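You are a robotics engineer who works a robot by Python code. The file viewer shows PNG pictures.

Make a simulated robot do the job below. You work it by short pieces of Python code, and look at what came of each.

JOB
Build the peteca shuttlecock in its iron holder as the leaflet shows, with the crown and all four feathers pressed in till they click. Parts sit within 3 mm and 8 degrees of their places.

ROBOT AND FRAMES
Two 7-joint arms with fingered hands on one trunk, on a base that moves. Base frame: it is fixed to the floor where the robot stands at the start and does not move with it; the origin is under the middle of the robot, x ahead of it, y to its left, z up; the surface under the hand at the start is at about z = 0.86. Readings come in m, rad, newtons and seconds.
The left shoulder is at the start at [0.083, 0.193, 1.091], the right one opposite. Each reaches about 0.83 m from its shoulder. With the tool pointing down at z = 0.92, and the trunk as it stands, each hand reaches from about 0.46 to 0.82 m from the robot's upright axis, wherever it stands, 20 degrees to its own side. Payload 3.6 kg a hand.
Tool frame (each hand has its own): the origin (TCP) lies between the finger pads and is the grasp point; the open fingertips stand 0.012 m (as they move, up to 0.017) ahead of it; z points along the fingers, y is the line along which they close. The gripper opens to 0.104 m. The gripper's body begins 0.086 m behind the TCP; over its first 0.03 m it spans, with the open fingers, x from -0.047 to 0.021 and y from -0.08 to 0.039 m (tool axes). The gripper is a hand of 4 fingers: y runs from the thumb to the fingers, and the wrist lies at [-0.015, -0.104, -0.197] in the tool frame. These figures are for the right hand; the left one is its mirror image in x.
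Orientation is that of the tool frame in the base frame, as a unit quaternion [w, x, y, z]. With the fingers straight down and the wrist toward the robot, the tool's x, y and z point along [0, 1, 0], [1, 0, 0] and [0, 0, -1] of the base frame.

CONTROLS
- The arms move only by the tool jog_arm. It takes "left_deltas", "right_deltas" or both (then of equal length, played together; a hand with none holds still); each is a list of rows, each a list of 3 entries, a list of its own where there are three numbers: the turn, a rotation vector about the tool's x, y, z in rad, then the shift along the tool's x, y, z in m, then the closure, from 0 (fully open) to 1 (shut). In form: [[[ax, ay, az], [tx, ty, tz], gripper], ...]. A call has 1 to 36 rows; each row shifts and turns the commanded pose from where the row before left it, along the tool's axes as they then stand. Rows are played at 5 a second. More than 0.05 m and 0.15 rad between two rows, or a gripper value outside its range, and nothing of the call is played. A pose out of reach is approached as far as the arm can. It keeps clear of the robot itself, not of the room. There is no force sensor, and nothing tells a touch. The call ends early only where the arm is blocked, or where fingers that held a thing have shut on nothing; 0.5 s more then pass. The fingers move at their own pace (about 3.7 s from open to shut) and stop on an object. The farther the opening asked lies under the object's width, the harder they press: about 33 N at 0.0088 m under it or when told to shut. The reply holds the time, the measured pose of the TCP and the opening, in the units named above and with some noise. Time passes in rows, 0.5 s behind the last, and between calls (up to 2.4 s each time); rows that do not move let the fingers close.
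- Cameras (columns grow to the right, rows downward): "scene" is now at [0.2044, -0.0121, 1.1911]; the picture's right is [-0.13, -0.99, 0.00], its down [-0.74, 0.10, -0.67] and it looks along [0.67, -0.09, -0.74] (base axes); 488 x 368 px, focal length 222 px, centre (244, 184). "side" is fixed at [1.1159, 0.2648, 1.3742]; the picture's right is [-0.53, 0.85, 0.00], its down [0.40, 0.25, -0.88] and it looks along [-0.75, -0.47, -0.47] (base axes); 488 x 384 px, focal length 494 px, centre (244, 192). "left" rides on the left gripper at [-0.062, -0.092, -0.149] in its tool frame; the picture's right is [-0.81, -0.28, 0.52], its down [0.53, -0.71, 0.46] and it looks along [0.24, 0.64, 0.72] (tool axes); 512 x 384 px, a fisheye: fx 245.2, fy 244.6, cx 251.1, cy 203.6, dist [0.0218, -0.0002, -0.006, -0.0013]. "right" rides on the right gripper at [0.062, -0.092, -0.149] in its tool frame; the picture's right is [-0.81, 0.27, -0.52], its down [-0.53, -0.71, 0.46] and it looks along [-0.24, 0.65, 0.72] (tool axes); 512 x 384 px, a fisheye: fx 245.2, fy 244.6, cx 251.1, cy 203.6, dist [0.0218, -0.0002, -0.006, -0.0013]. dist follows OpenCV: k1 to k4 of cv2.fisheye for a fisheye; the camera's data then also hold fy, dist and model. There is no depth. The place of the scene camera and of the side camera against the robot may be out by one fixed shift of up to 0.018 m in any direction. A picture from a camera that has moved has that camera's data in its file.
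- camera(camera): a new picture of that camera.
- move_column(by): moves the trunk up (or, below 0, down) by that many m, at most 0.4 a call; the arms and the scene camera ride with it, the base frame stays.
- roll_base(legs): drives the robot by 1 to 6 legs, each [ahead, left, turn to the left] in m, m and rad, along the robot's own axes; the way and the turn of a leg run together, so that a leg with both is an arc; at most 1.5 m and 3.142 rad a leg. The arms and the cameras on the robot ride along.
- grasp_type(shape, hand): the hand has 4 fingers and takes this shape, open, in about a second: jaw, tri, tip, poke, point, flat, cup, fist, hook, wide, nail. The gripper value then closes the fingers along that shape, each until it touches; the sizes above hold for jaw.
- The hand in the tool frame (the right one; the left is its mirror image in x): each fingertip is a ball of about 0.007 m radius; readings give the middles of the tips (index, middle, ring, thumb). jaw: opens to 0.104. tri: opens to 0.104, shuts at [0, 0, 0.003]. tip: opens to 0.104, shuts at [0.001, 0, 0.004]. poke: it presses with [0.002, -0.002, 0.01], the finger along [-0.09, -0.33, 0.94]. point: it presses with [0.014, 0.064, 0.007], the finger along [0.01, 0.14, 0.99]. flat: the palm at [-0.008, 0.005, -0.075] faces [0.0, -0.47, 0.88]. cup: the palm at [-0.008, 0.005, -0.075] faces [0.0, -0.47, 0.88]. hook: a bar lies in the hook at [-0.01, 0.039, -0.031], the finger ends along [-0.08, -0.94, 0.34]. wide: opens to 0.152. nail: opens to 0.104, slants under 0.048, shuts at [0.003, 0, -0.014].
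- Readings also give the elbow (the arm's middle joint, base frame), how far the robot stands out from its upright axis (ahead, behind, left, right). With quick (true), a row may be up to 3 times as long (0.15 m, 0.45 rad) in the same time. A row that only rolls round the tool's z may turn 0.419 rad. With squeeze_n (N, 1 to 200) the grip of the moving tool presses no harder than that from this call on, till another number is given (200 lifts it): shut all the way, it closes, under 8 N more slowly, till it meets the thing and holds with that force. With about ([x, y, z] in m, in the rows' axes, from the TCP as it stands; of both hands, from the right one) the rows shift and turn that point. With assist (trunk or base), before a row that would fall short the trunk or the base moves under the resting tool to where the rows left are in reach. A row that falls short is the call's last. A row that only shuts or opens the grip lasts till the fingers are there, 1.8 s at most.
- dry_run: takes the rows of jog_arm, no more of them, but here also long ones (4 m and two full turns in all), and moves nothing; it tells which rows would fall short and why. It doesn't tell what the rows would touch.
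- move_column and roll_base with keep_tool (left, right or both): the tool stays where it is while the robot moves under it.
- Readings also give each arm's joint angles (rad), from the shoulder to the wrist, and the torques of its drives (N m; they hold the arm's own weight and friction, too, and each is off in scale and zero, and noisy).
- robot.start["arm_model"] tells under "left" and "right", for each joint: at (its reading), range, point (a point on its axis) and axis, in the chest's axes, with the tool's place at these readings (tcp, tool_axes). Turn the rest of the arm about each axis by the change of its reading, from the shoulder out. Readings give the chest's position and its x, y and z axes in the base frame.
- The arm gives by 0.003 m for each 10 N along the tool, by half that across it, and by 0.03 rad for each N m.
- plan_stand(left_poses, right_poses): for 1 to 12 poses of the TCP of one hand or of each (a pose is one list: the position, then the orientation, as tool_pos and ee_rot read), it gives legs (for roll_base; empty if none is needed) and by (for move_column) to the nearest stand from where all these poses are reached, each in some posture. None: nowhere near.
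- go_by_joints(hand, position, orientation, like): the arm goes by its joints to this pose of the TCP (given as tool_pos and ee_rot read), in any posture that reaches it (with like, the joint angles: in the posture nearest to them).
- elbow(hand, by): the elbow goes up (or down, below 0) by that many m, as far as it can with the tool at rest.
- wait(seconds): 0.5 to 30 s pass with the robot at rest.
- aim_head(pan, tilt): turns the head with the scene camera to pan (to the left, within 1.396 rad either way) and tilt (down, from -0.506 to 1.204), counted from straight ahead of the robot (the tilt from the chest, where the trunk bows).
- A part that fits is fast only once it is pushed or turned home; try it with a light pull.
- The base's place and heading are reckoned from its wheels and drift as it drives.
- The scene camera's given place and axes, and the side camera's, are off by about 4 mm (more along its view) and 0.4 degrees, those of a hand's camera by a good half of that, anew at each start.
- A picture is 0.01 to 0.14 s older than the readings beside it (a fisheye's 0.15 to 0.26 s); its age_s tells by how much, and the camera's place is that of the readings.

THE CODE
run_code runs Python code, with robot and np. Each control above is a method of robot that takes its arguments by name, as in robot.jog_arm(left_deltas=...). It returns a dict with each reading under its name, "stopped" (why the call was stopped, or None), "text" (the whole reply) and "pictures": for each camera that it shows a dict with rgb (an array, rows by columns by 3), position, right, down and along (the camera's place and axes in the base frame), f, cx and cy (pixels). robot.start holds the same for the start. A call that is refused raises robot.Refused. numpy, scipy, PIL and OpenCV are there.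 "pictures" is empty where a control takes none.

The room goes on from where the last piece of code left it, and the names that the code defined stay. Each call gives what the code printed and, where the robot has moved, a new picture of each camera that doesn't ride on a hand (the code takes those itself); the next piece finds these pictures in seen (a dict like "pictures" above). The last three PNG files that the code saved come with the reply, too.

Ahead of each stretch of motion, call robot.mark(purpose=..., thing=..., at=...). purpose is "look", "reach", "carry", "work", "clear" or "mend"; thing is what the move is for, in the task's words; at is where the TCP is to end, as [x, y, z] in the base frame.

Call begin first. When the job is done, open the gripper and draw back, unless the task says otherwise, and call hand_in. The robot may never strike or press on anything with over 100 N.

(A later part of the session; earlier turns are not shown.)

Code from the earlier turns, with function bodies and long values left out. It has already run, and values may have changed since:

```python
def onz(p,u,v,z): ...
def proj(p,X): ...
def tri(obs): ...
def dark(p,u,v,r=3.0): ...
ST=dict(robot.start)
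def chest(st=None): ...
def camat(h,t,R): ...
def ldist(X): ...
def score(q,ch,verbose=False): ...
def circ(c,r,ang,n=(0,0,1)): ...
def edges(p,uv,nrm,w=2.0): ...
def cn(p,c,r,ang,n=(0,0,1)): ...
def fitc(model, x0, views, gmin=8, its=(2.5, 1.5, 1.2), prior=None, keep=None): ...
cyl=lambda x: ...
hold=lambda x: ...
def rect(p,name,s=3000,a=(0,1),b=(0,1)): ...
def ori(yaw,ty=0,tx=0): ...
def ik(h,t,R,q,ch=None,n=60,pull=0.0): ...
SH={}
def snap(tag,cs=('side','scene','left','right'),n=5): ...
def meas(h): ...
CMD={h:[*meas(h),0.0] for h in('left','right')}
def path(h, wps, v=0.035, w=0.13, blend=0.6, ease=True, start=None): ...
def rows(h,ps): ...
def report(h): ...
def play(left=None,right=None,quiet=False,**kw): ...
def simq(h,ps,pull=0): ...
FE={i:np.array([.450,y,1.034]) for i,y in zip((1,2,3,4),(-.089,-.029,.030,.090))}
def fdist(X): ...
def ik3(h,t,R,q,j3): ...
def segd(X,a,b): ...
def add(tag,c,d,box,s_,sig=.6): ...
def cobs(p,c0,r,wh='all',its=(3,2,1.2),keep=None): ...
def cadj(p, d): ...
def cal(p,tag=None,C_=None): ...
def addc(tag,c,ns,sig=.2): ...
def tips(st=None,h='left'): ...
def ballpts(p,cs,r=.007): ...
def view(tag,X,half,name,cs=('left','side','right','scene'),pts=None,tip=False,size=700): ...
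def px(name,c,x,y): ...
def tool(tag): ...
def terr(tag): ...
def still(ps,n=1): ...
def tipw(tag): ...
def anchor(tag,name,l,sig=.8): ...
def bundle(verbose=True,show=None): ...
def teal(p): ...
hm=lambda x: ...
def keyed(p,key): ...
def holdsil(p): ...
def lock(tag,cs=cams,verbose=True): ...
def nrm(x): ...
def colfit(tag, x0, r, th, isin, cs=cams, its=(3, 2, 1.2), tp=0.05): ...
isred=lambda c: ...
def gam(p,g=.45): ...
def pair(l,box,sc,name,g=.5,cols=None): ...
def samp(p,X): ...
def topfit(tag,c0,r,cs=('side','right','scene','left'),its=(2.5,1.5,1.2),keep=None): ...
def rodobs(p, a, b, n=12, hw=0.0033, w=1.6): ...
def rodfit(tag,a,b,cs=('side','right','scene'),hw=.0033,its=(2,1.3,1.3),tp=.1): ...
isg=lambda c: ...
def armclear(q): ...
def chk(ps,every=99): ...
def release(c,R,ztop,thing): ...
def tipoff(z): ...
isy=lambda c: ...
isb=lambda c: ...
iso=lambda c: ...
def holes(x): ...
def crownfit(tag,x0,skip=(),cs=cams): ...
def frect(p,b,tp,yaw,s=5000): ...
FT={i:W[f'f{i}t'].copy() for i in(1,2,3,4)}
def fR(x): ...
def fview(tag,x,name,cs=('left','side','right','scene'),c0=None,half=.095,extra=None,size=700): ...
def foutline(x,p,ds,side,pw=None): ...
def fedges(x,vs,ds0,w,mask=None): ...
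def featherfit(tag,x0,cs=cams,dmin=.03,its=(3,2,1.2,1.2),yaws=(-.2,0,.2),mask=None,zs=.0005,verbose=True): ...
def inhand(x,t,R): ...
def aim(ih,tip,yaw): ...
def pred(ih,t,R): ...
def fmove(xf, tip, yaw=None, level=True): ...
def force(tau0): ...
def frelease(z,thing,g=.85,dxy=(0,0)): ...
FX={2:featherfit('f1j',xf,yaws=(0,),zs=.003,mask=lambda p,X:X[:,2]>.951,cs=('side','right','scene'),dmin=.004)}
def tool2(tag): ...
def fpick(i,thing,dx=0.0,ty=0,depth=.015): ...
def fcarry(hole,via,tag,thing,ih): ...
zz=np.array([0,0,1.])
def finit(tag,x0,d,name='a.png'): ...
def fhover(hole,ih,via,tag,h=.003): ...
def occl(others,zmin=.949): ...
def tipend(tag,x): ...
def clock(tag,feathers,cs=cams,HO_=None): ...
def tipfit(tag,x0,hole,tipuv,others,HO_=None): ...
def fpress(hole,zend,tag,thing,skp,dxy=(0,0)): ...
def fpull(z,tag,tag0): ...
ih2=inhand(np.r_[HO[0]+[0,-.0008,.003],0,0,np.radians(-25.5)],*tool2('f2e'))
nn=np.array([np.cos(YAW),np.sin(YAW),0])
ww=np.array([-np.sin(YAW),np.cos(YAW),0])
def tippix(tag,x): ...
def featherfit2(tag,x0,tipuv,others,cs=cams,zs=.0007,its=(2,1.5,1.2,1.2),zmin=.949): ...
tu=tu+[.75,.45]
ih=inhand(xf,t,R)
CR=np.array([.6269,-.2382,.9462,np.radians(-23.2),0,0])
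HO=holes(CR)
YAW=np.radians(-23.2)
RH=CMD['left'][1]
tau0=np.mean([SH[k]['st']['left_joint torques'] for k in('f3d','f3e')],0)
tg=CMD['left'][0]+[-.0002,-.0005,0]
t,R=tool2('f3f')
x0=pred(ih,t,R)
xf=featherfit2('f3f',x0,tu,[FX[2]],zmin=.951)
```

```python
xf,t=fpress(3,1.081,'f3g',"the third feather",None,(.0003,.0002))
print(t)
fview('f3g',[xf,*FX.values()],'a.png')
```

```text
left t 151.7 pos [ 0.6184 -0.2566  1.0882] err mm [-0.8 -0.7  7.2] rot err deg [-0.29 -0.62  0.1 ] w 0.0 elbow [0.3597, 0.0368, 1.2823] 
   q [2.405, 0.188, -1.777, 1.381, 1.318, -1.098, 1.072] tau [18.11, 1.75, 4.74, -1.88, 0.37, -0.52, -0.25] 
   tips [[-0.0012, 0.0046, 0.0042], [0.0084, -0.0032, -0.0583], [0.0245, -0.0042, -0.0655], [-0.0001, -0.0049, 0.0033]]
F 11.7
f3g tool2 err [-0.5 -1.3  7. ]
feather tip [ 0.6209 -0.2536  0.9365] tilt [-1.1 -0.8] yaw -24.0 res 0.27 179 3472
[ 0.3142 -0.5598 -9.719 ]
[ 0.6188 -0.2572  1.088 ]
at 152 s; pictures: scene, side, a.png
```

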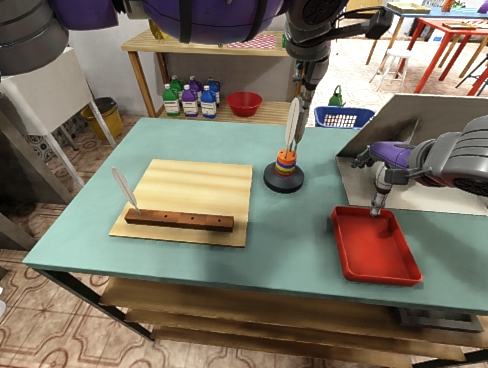

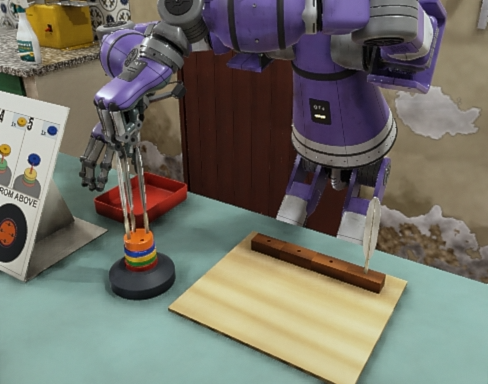

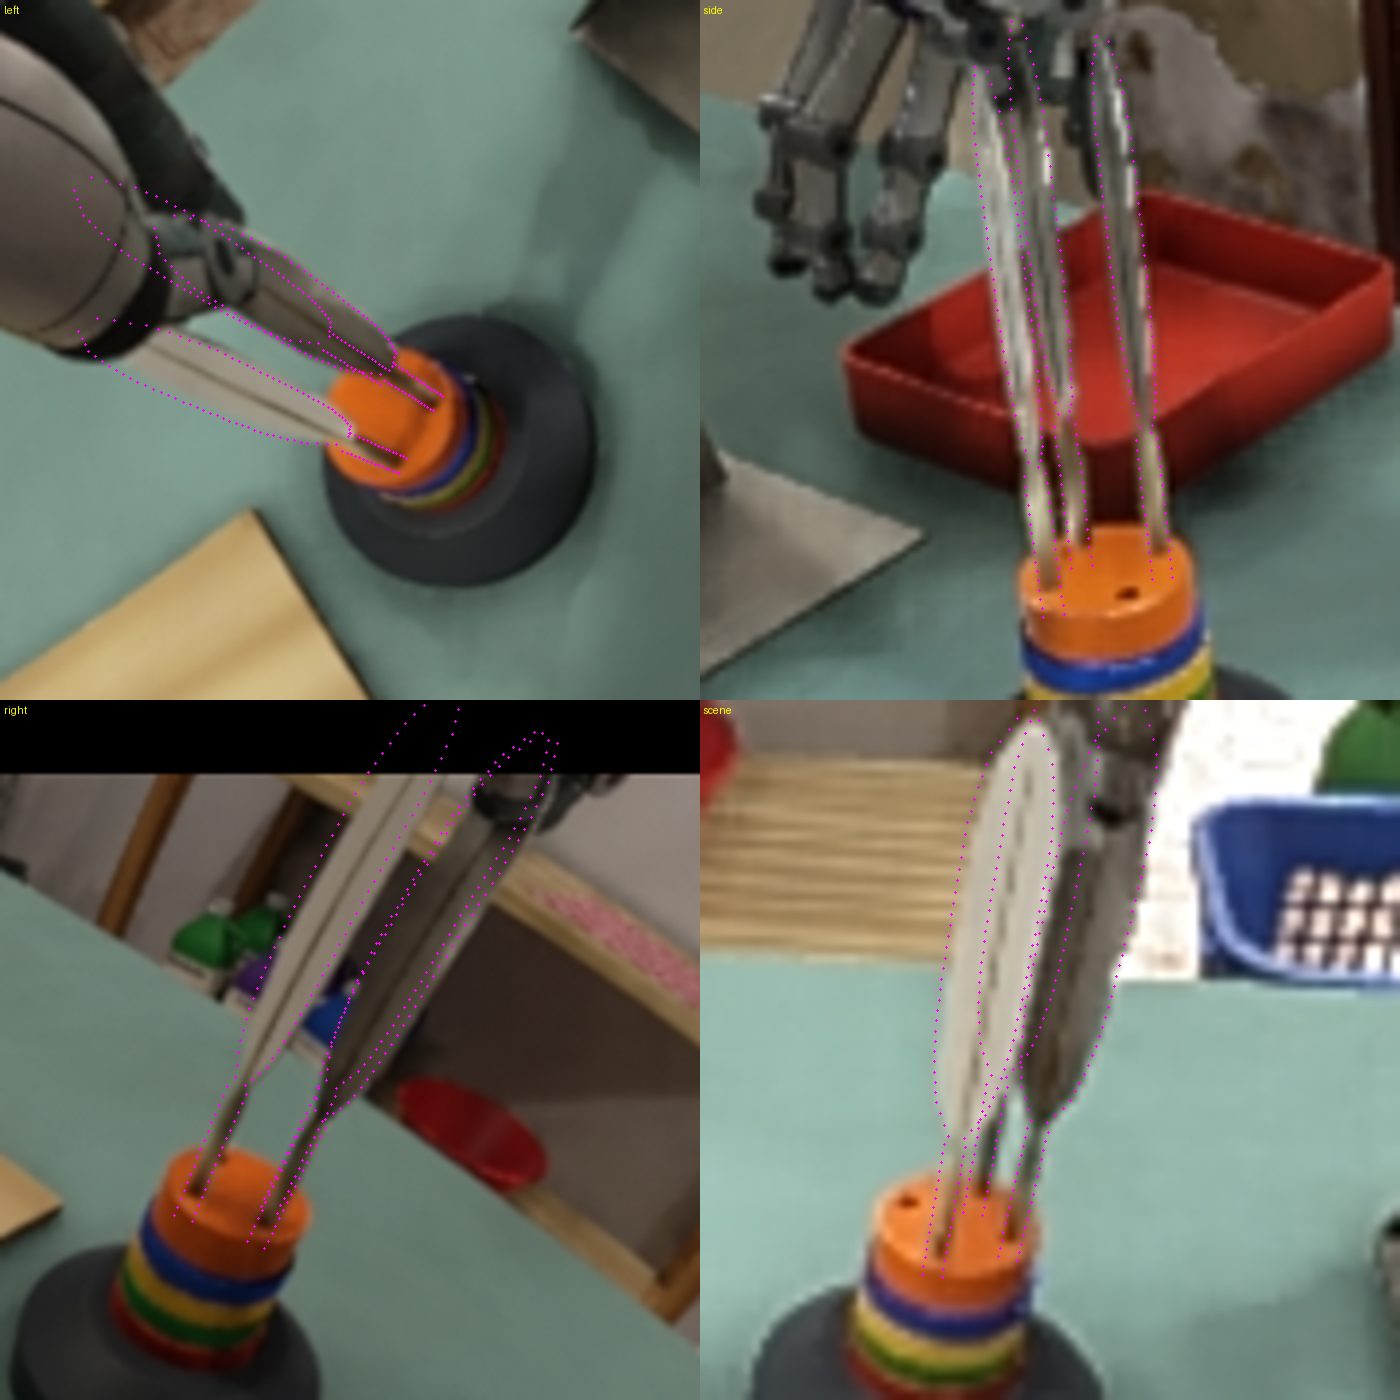

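```python
zs=t[2]; fpull(zs,'f3h','f3g')
```

```text
f3h tool2 err [-0.5 -0.6  1.2]
top [ 0.6267 -0.2388  0.9452] tilt [0.2 0.2] r 0.0229 res 0.23
top [ 0.6262 -0.2398  0.948 ] tilt [0.  0.1] r 0.0231 res 0.26
at 153 s; pictures: scene, side, b.png
```

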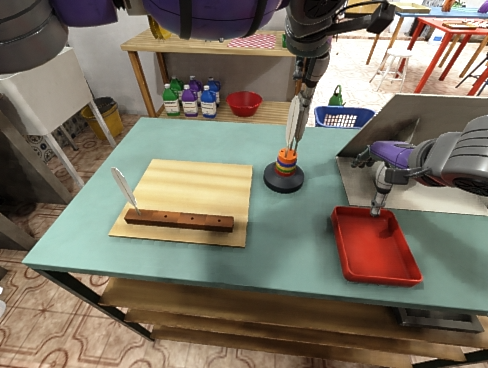

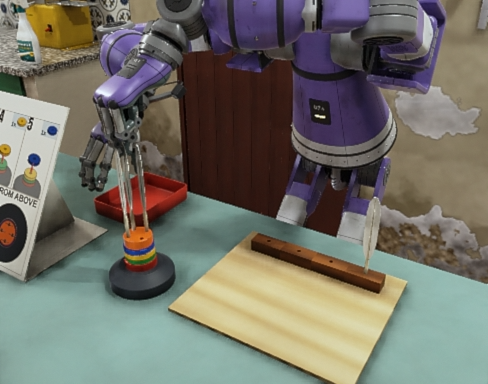

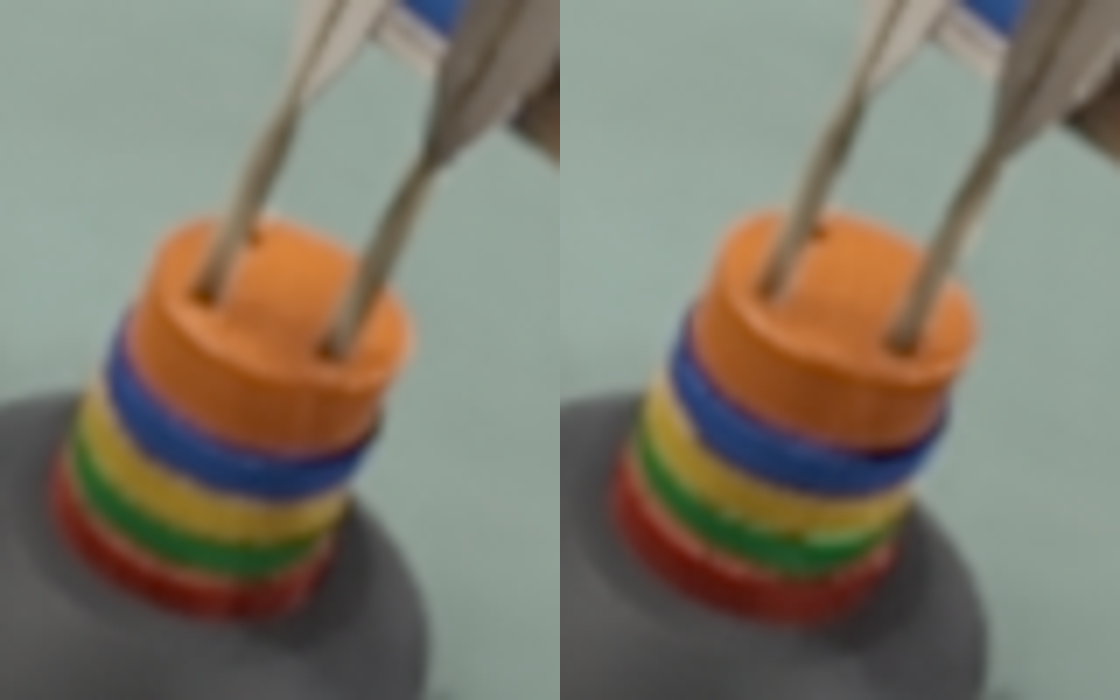

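```python
frelease(zs-.0008,"the third feather",g=.882,dxy=(.0004,.0007))
FX[3]=np.r_[HO[3]-[0,0,.0108],0,0,YAW]
snap('f3i',n=8);lock('f3i',verbose=False)
topfit('f3i',CR[:3],.0222,cs=('side','right','scene'))
fview('f3i',list(FX.values()),'a.png')
print(ST['left_tool_pos'] if 'left_tool_pos' in ST else [k for k in ST], FT, FE)
```

```text
top [ 0.6261 -0.2393  0.9458] tilt [-0.9  0.2] r 0.0227 res 0.23
[0.618, -0.2553, 1.1331] {1: array([ 0.4515, -0.0922,  1.0298]), 2: array([ 0.4513, -0.0329,  1.0295]), 3: array([0.4506, 0.0273, 1.0295]), 4: array([0.4498, 0.0872, 1.0295])} {4: array([0.45 , 0.09 , 1.034])}
at 157 s; pictures: scene, side, a.png
```

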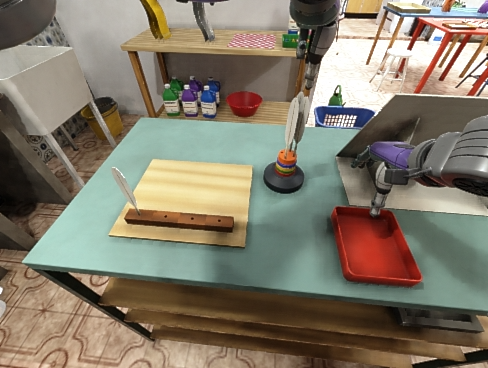

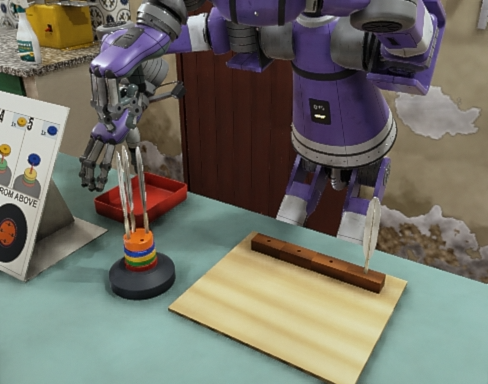

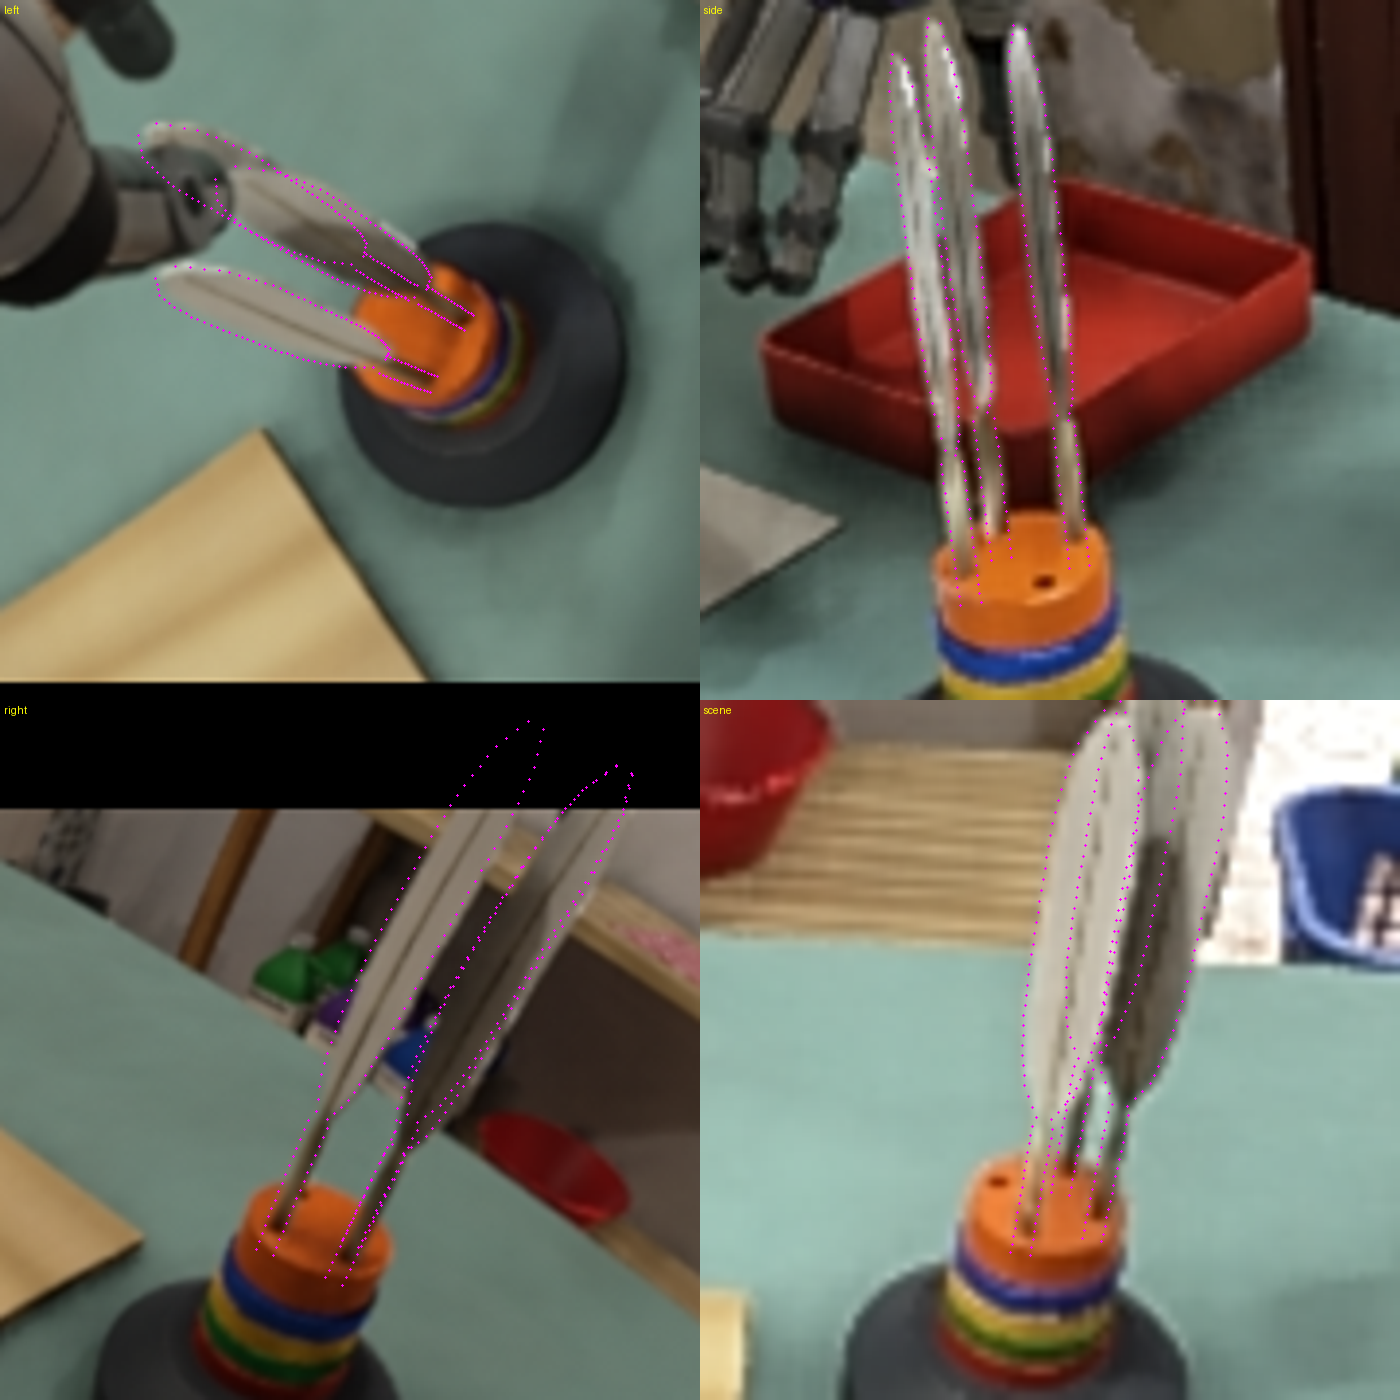

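```python
import functools
for hole in (0,2,3):
    others=[FX[k] for k in FX if k!=hole]
    xf=featherfit('f3i',FX[hole],yaws=(0,),its=(1.5,1.2,1.2),zs=.003,mask=occl(others,.951));print(hole,(xf[:3]-HO[hole])*1000)
view('f3i',CR[:3],.035,'a.png',pts=np.concatenate([circ(h,.003,np.linspace(0,6.28,12),np.array([0,0,1.])) for h in HO]+[circ(CR[:3],.0228,np.linspace(0,6.28,60),np.array([0,0,1.]))]))
```

```text
feather tip [ 0.6416 -0.2455  0.9368] tilt [-0.2  0.3] yaw -23.1 res 0.15 77 1839
0 [-0.0655 -0.9637 -9.3835]
feather tip [ 0.6101 -0.2334  0.94  ] tilt [0.7 0. ] yaw -24.1 res 0.29 274 4530
2 [-1.9707 -1.5883 -6.2185]
feather tip [ 0.6206 -0.254   0.9362] tilt [-0.9  0.2] yaw -25.8 res 0.19 169 3546
3 [ 0.0906 -0.9874 -9.951 ]
at 157 s; pictures: a.png
```

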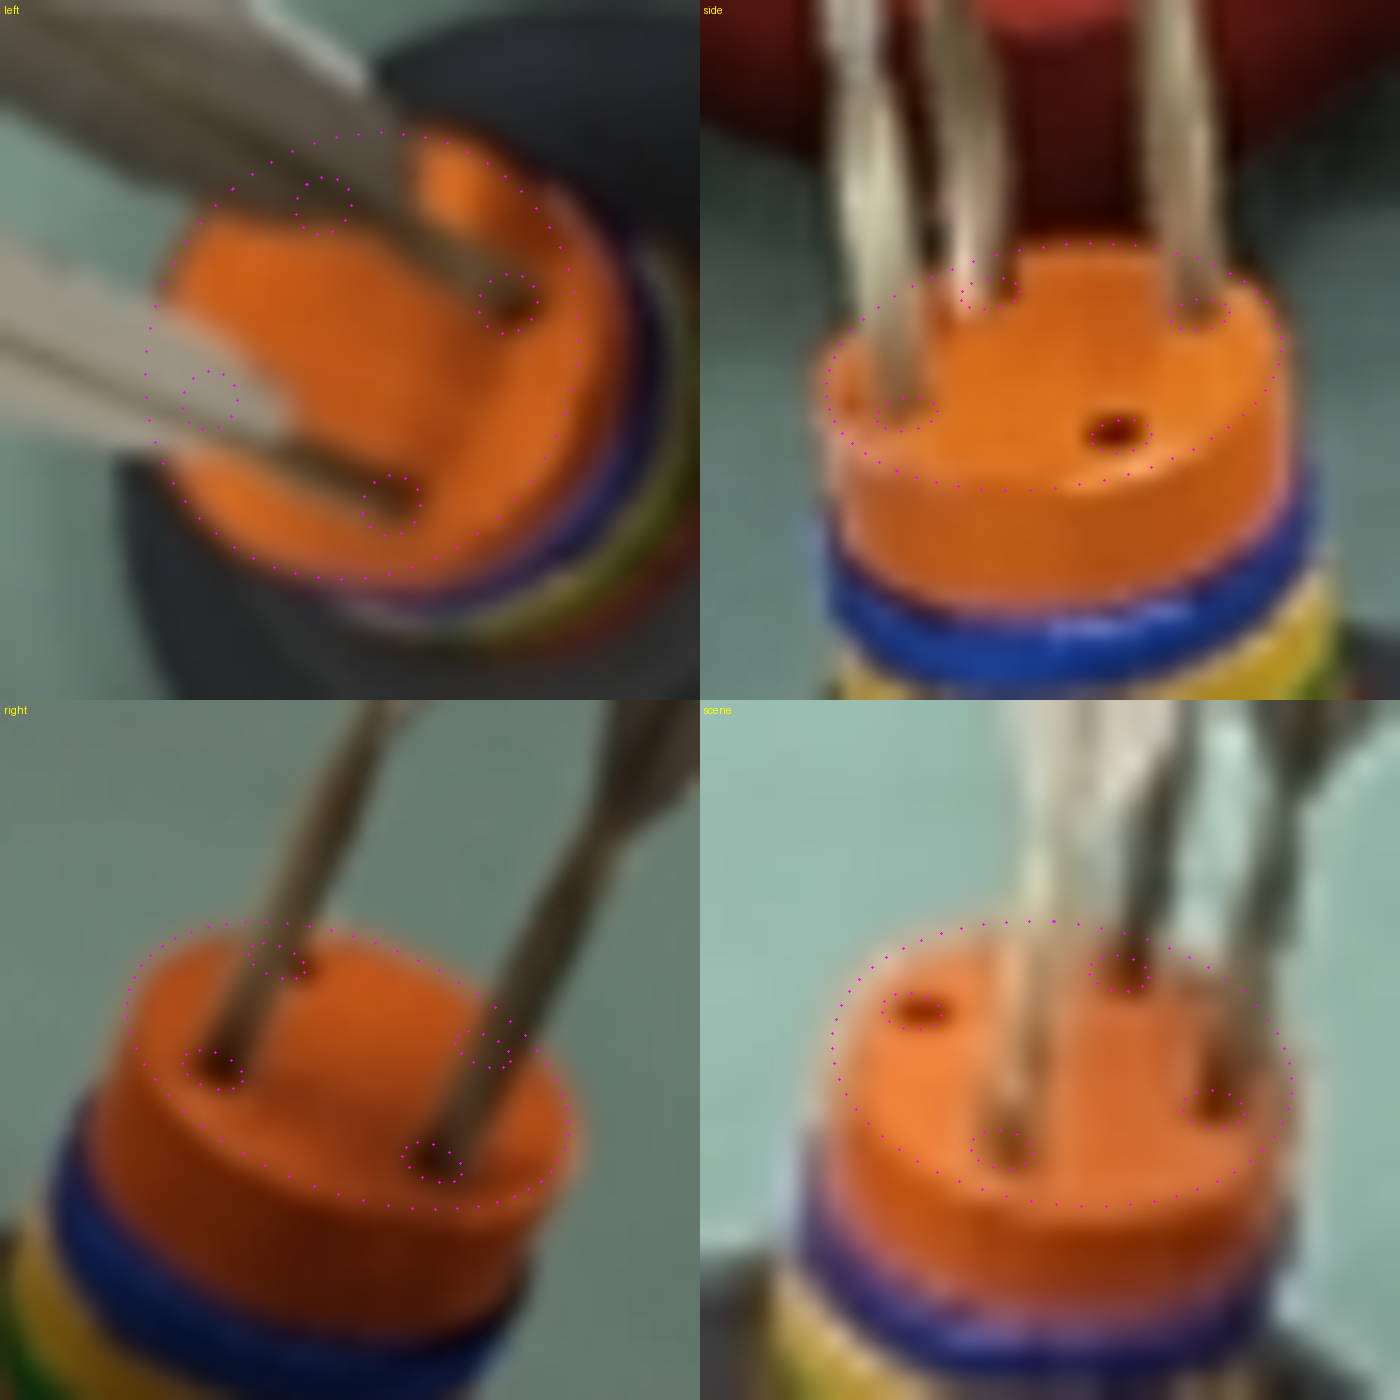

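```python
CR=np.array([.6266,-.2390,.9462,np.radians(-23.4),0,0]);HO=holes(CR);YAW=CR[3]
for k in FX: FX[k]=np.r_[HO[k]-[0,0,.0108],0,0,YAW]
fpick(4,"the fourth feather",dx=.0022,depth=.0125)
snap('f4a',n=4)
view('f4a',FT[4]-[0,0,.02],.07,'a.png',cs=('left','side','scene'),tip=True)
```

```text
18 rows; rack feathers: hand 0.051 cam 0.171 arm 0.164 leaf 0.135 [ 2.53  1.39 -1.94  2.31  1.16 -1.23  1.03] every row is in reach
left t 162.5 pos [0.45   0.0906 1.0234] err mm [-0.8 -0.1  2.1] rot err deg [ 0.33 -0.16  0.11] w 0.0045 elbow [0.1453, 0.3093, 1.2034] 
   q [2.468, 1.4, -1.868, 2.318, 1.157, -1.246, 1.025] tau [12.69, -3.41, 7.41, -1.47, -0.65, 0.29, -0.13] 
   tips [[-0.0023, 0.0058, 0.0032], [0.0094, -0.0027, -0.0549], [0.0256, -0.0064, -0.0633], [-0.0004, -0.0056, 0.0023]]
at 162 s; pictures: scene, side, a.png
```

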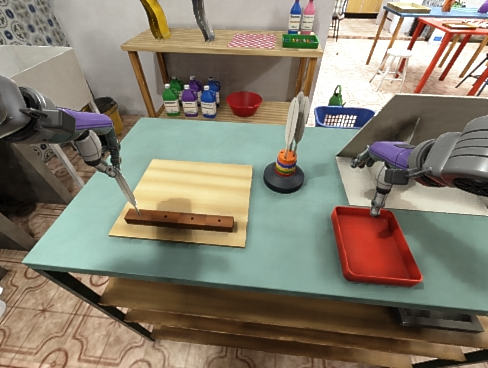

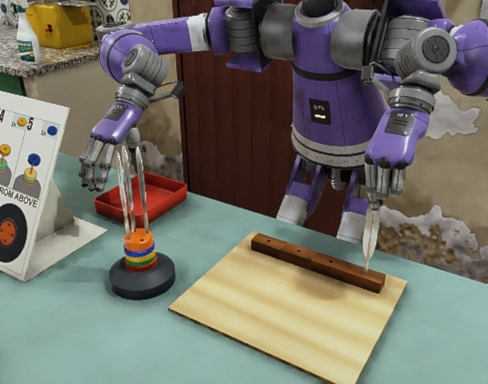

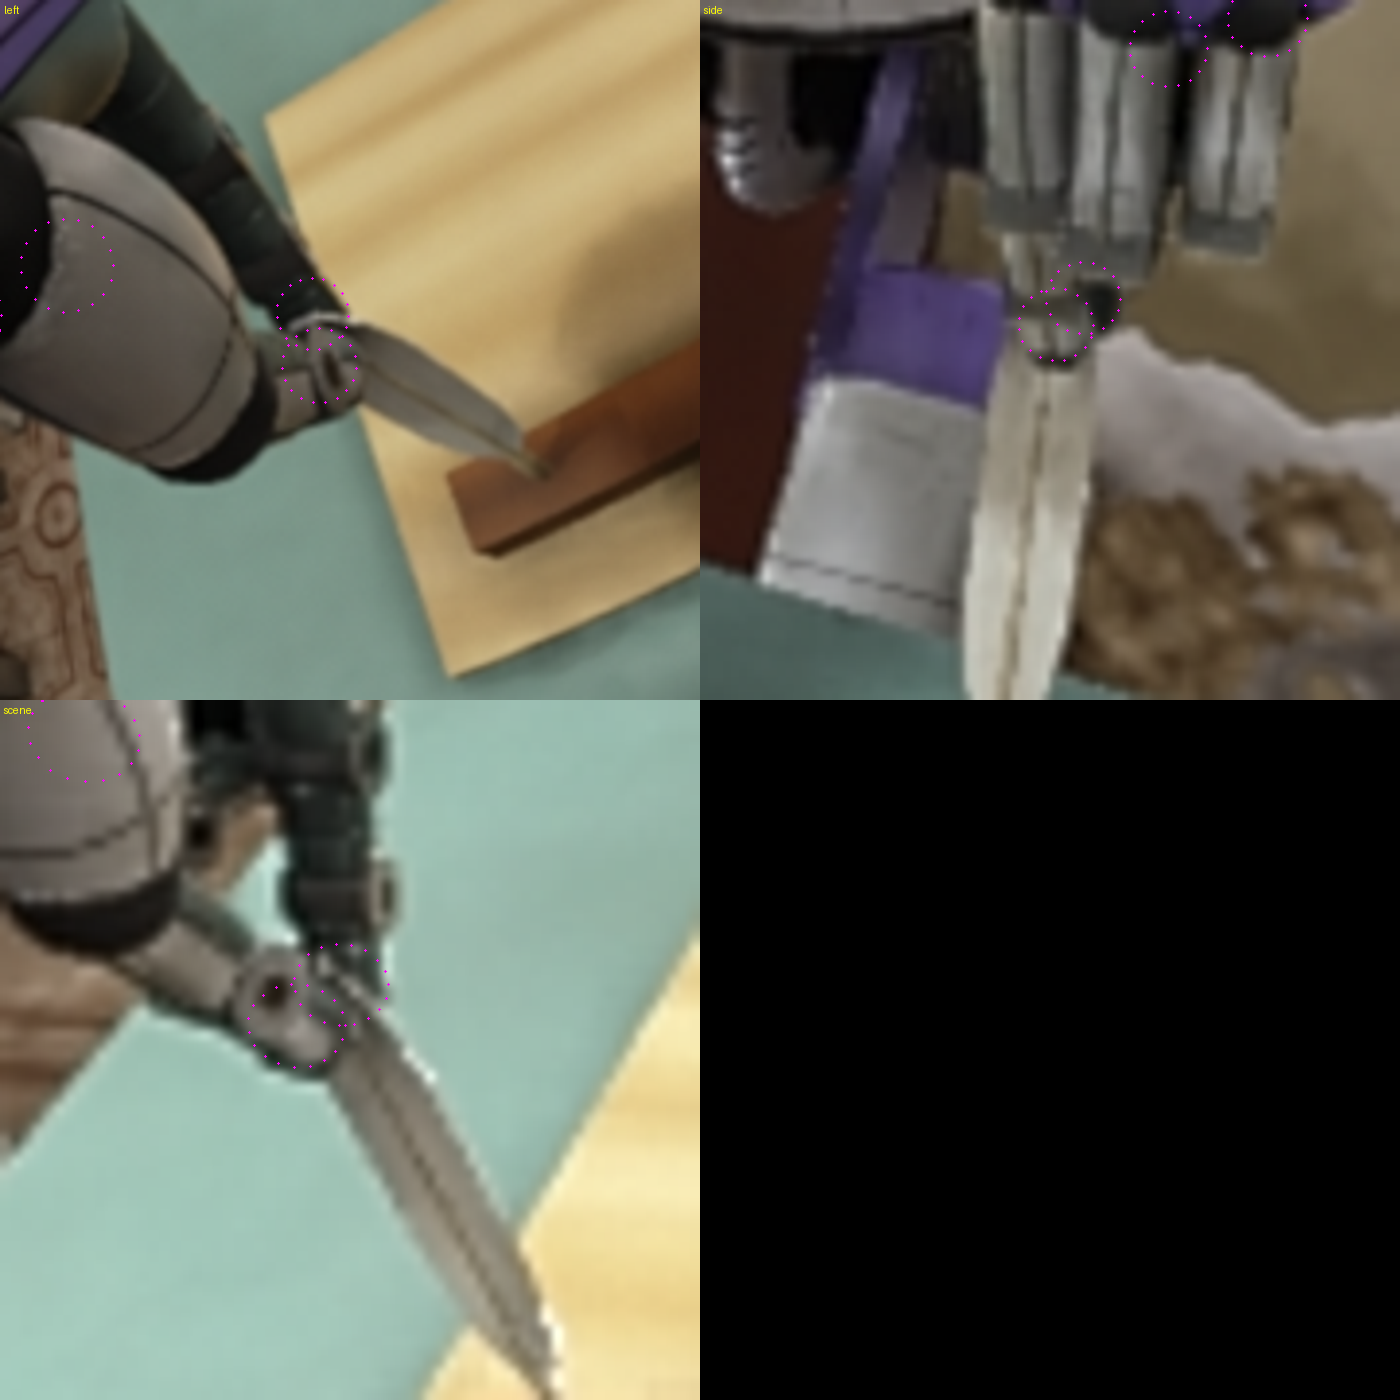

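```python
ih3=ih
x0,t,R=fcarry(1,[CR[:3]+.095*ww-.015*nn+.03*zz, CR[:3]+.06*ww+.026*zz],'f4c',"the fourth feather",(np.array([-.003,-.0115,.153]),ih2[1]))
print(x0)
```

```text
20 rows; rack feathers: hand 9.000 cam 9.000 arm 8.938 leaf 0.207 [ 2.41  0.3  -1.7   1.27  1.41 -1.13  0.79] every row is in reach
left t 167.0 pos [ 0.6525 -0.1841  1.1257] err mm [-0.2 -0.8  0.1] rot err deg [-0.09 -0.53 -0.03] w 0.0052 elbow [0.3563, 0.0779, 1.2863] 
   q [2.412, 0.316, -1.705, 1.292, 1.405, -1.129, 0.805] tau [27.09, 1.91, 7.36, -2.79, -0.61, 0.55, -0.11] 
   tips [[-0.0008, 0.0055, 0.002], [0.0086, -0.0027, -0.0582], [0.0254, -0.0043, -0.0656], [-0.0008, -0.0043, 0.0013]]
lock side [0.2  0.03] 74 0.08; lock scene [-0.06 -0.43] 74 0.07; lock left [ 1.03 -0.5 ] 61 0.08; lock right [-0.45 -0.24] 70 0.18; 
f4c tool2 err [-0.5 -1.1  0.1]
[ 0.6508 -0.1852  0.9723 -0.0083  0.0021 -0.4089]
at 167 s; pictures: scene, side, a.png
```

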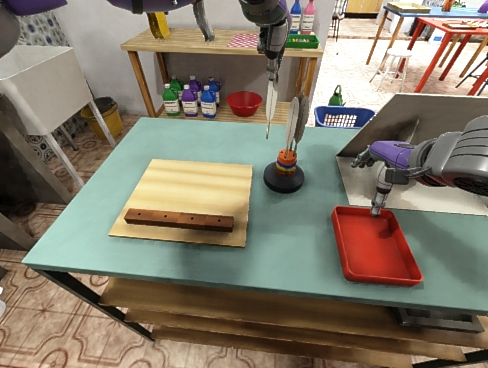

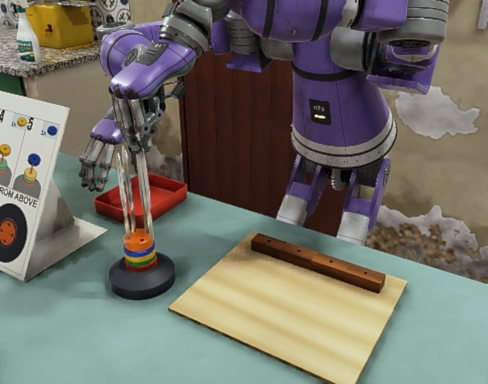

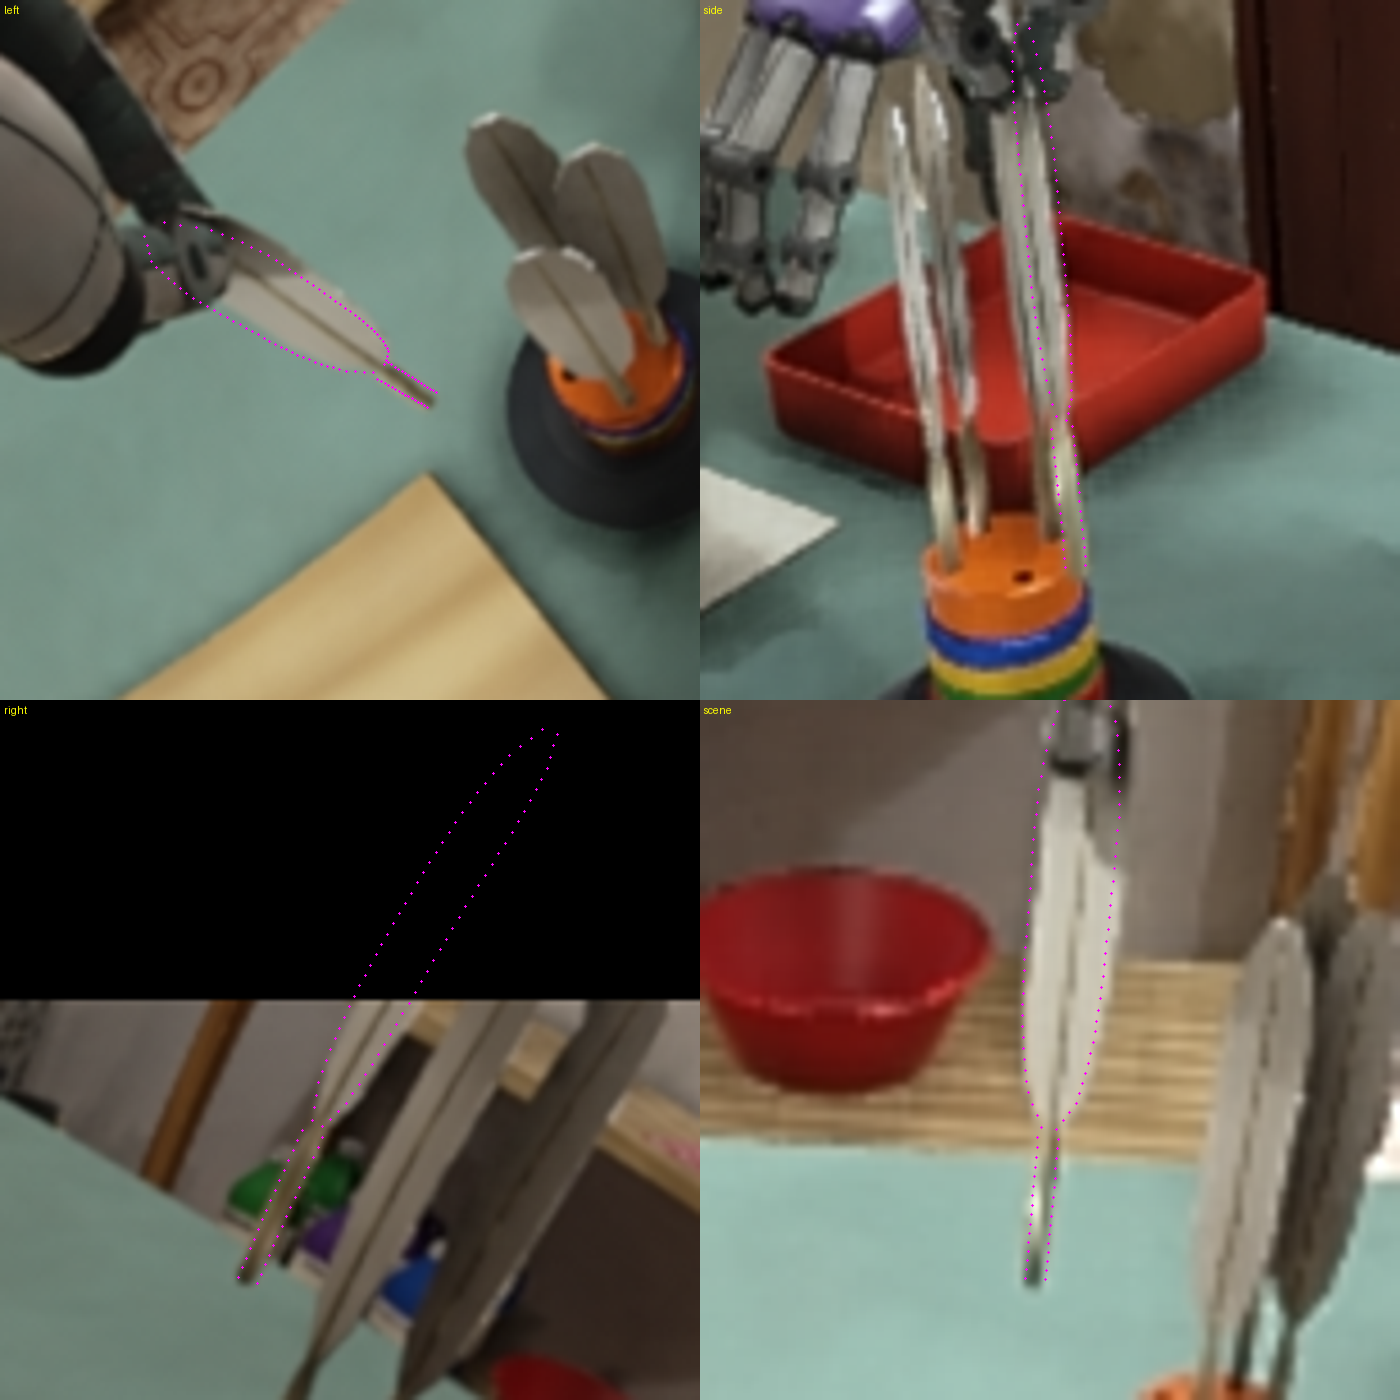

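```python
xi=finit('f4c',x0,dict(left=(430,402),right=(245,1279),scene=(1033,1284)))
xi[3:5]+=np.array([-.002,-.003])/.15
tu=tippix('f4c',xi)+[.75,.45];print(tu,proj(cal(SH['f4c']['left'],'f4c'),xi[:3]))
xf=featherfit2('f4c',xi,tu,FX.values(),its=(3,2,1.5,1.2,1.2))
ih=inhand(xf,t,R);print(ih)
fview('f4c',[xf,*FX.values()],'a.png')
topfit('f4c',CR[:3],.0222,cs=('side','right','scene'))
obs=[]
for c in ('left','side','scene'):
    p=cal(SH['f4c'][c],'f4c');uv=proj(p,HO[1])[0];q=dict(p);f_=p['frgb'];q['frgb']=np.maximum(f_[...,:1],2.2*f_[...,2:])
    o=dark(q,*uv,max(2.2,.0042*p['f']/np.linalg.norm(HO[1]-p['position'])));obs.append((p,*o));print(c,uv,o,(onz(p,*o,CR[2])-HO[1])*1000)
print(tri(obs),HO[1])
view('f4c',CR[:3],.035,'b.png',pts=np.concatenate([circ(h,.003,np.linspace(0,6.28,12),np.array([0,0,1.])) for h in HO]+[circ(CR[:3],.0228,np.linspace(0,6.28,60),np.array([0,0,1.]))]))
```

```text
[ 0.6505 -0.1843  0.9731] [array([0.2, 0.2]), array([-0.1,  0.5]), array([-0.1, -0.3])]
[320.5646 294.4973] [[320.9601 294.4924]]
feather tip [ 0.651  -0.1839  0.9728] tilt [ 0.3 -1.5] yaw -18.9 tip res [-0.  0.]
(array([-0.0017, -0.0116,  0.1525]), array([[-0.0806,  0.9967, -0.0121],
       [ 0.9935,  0.0813,  0.0796],
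       [ 0.0803, -0.0056, -0.9968]]))
top [ 0.6263 -0.2389  0.9461] tilt [-1.5  1.5] r 0.0223 res 0.21
left [358.089  287.0038] (np.float64(357.74), np.float64(287.49)) [-0.1728  0.7137  0.    ]
side [141.7044 239.755 ] (np.float64(141.62), np.float64(239.63)) [-0.186  -0.3844  0.    ]
scene [281.3226 151.8573] (np.float64(281.28), np.float64(151.9)) [-0.1875  0.1055  0.    ]
(array([ 0.6329, -0.224 ,  0.9463]), [array([ 0.2, -0.3]), array([0.2, 0.1]), array([-0. , -0.1])]) [ 0.633  -0.2242  0.9462]
at 167 s; pictures: a.png, b.png
```

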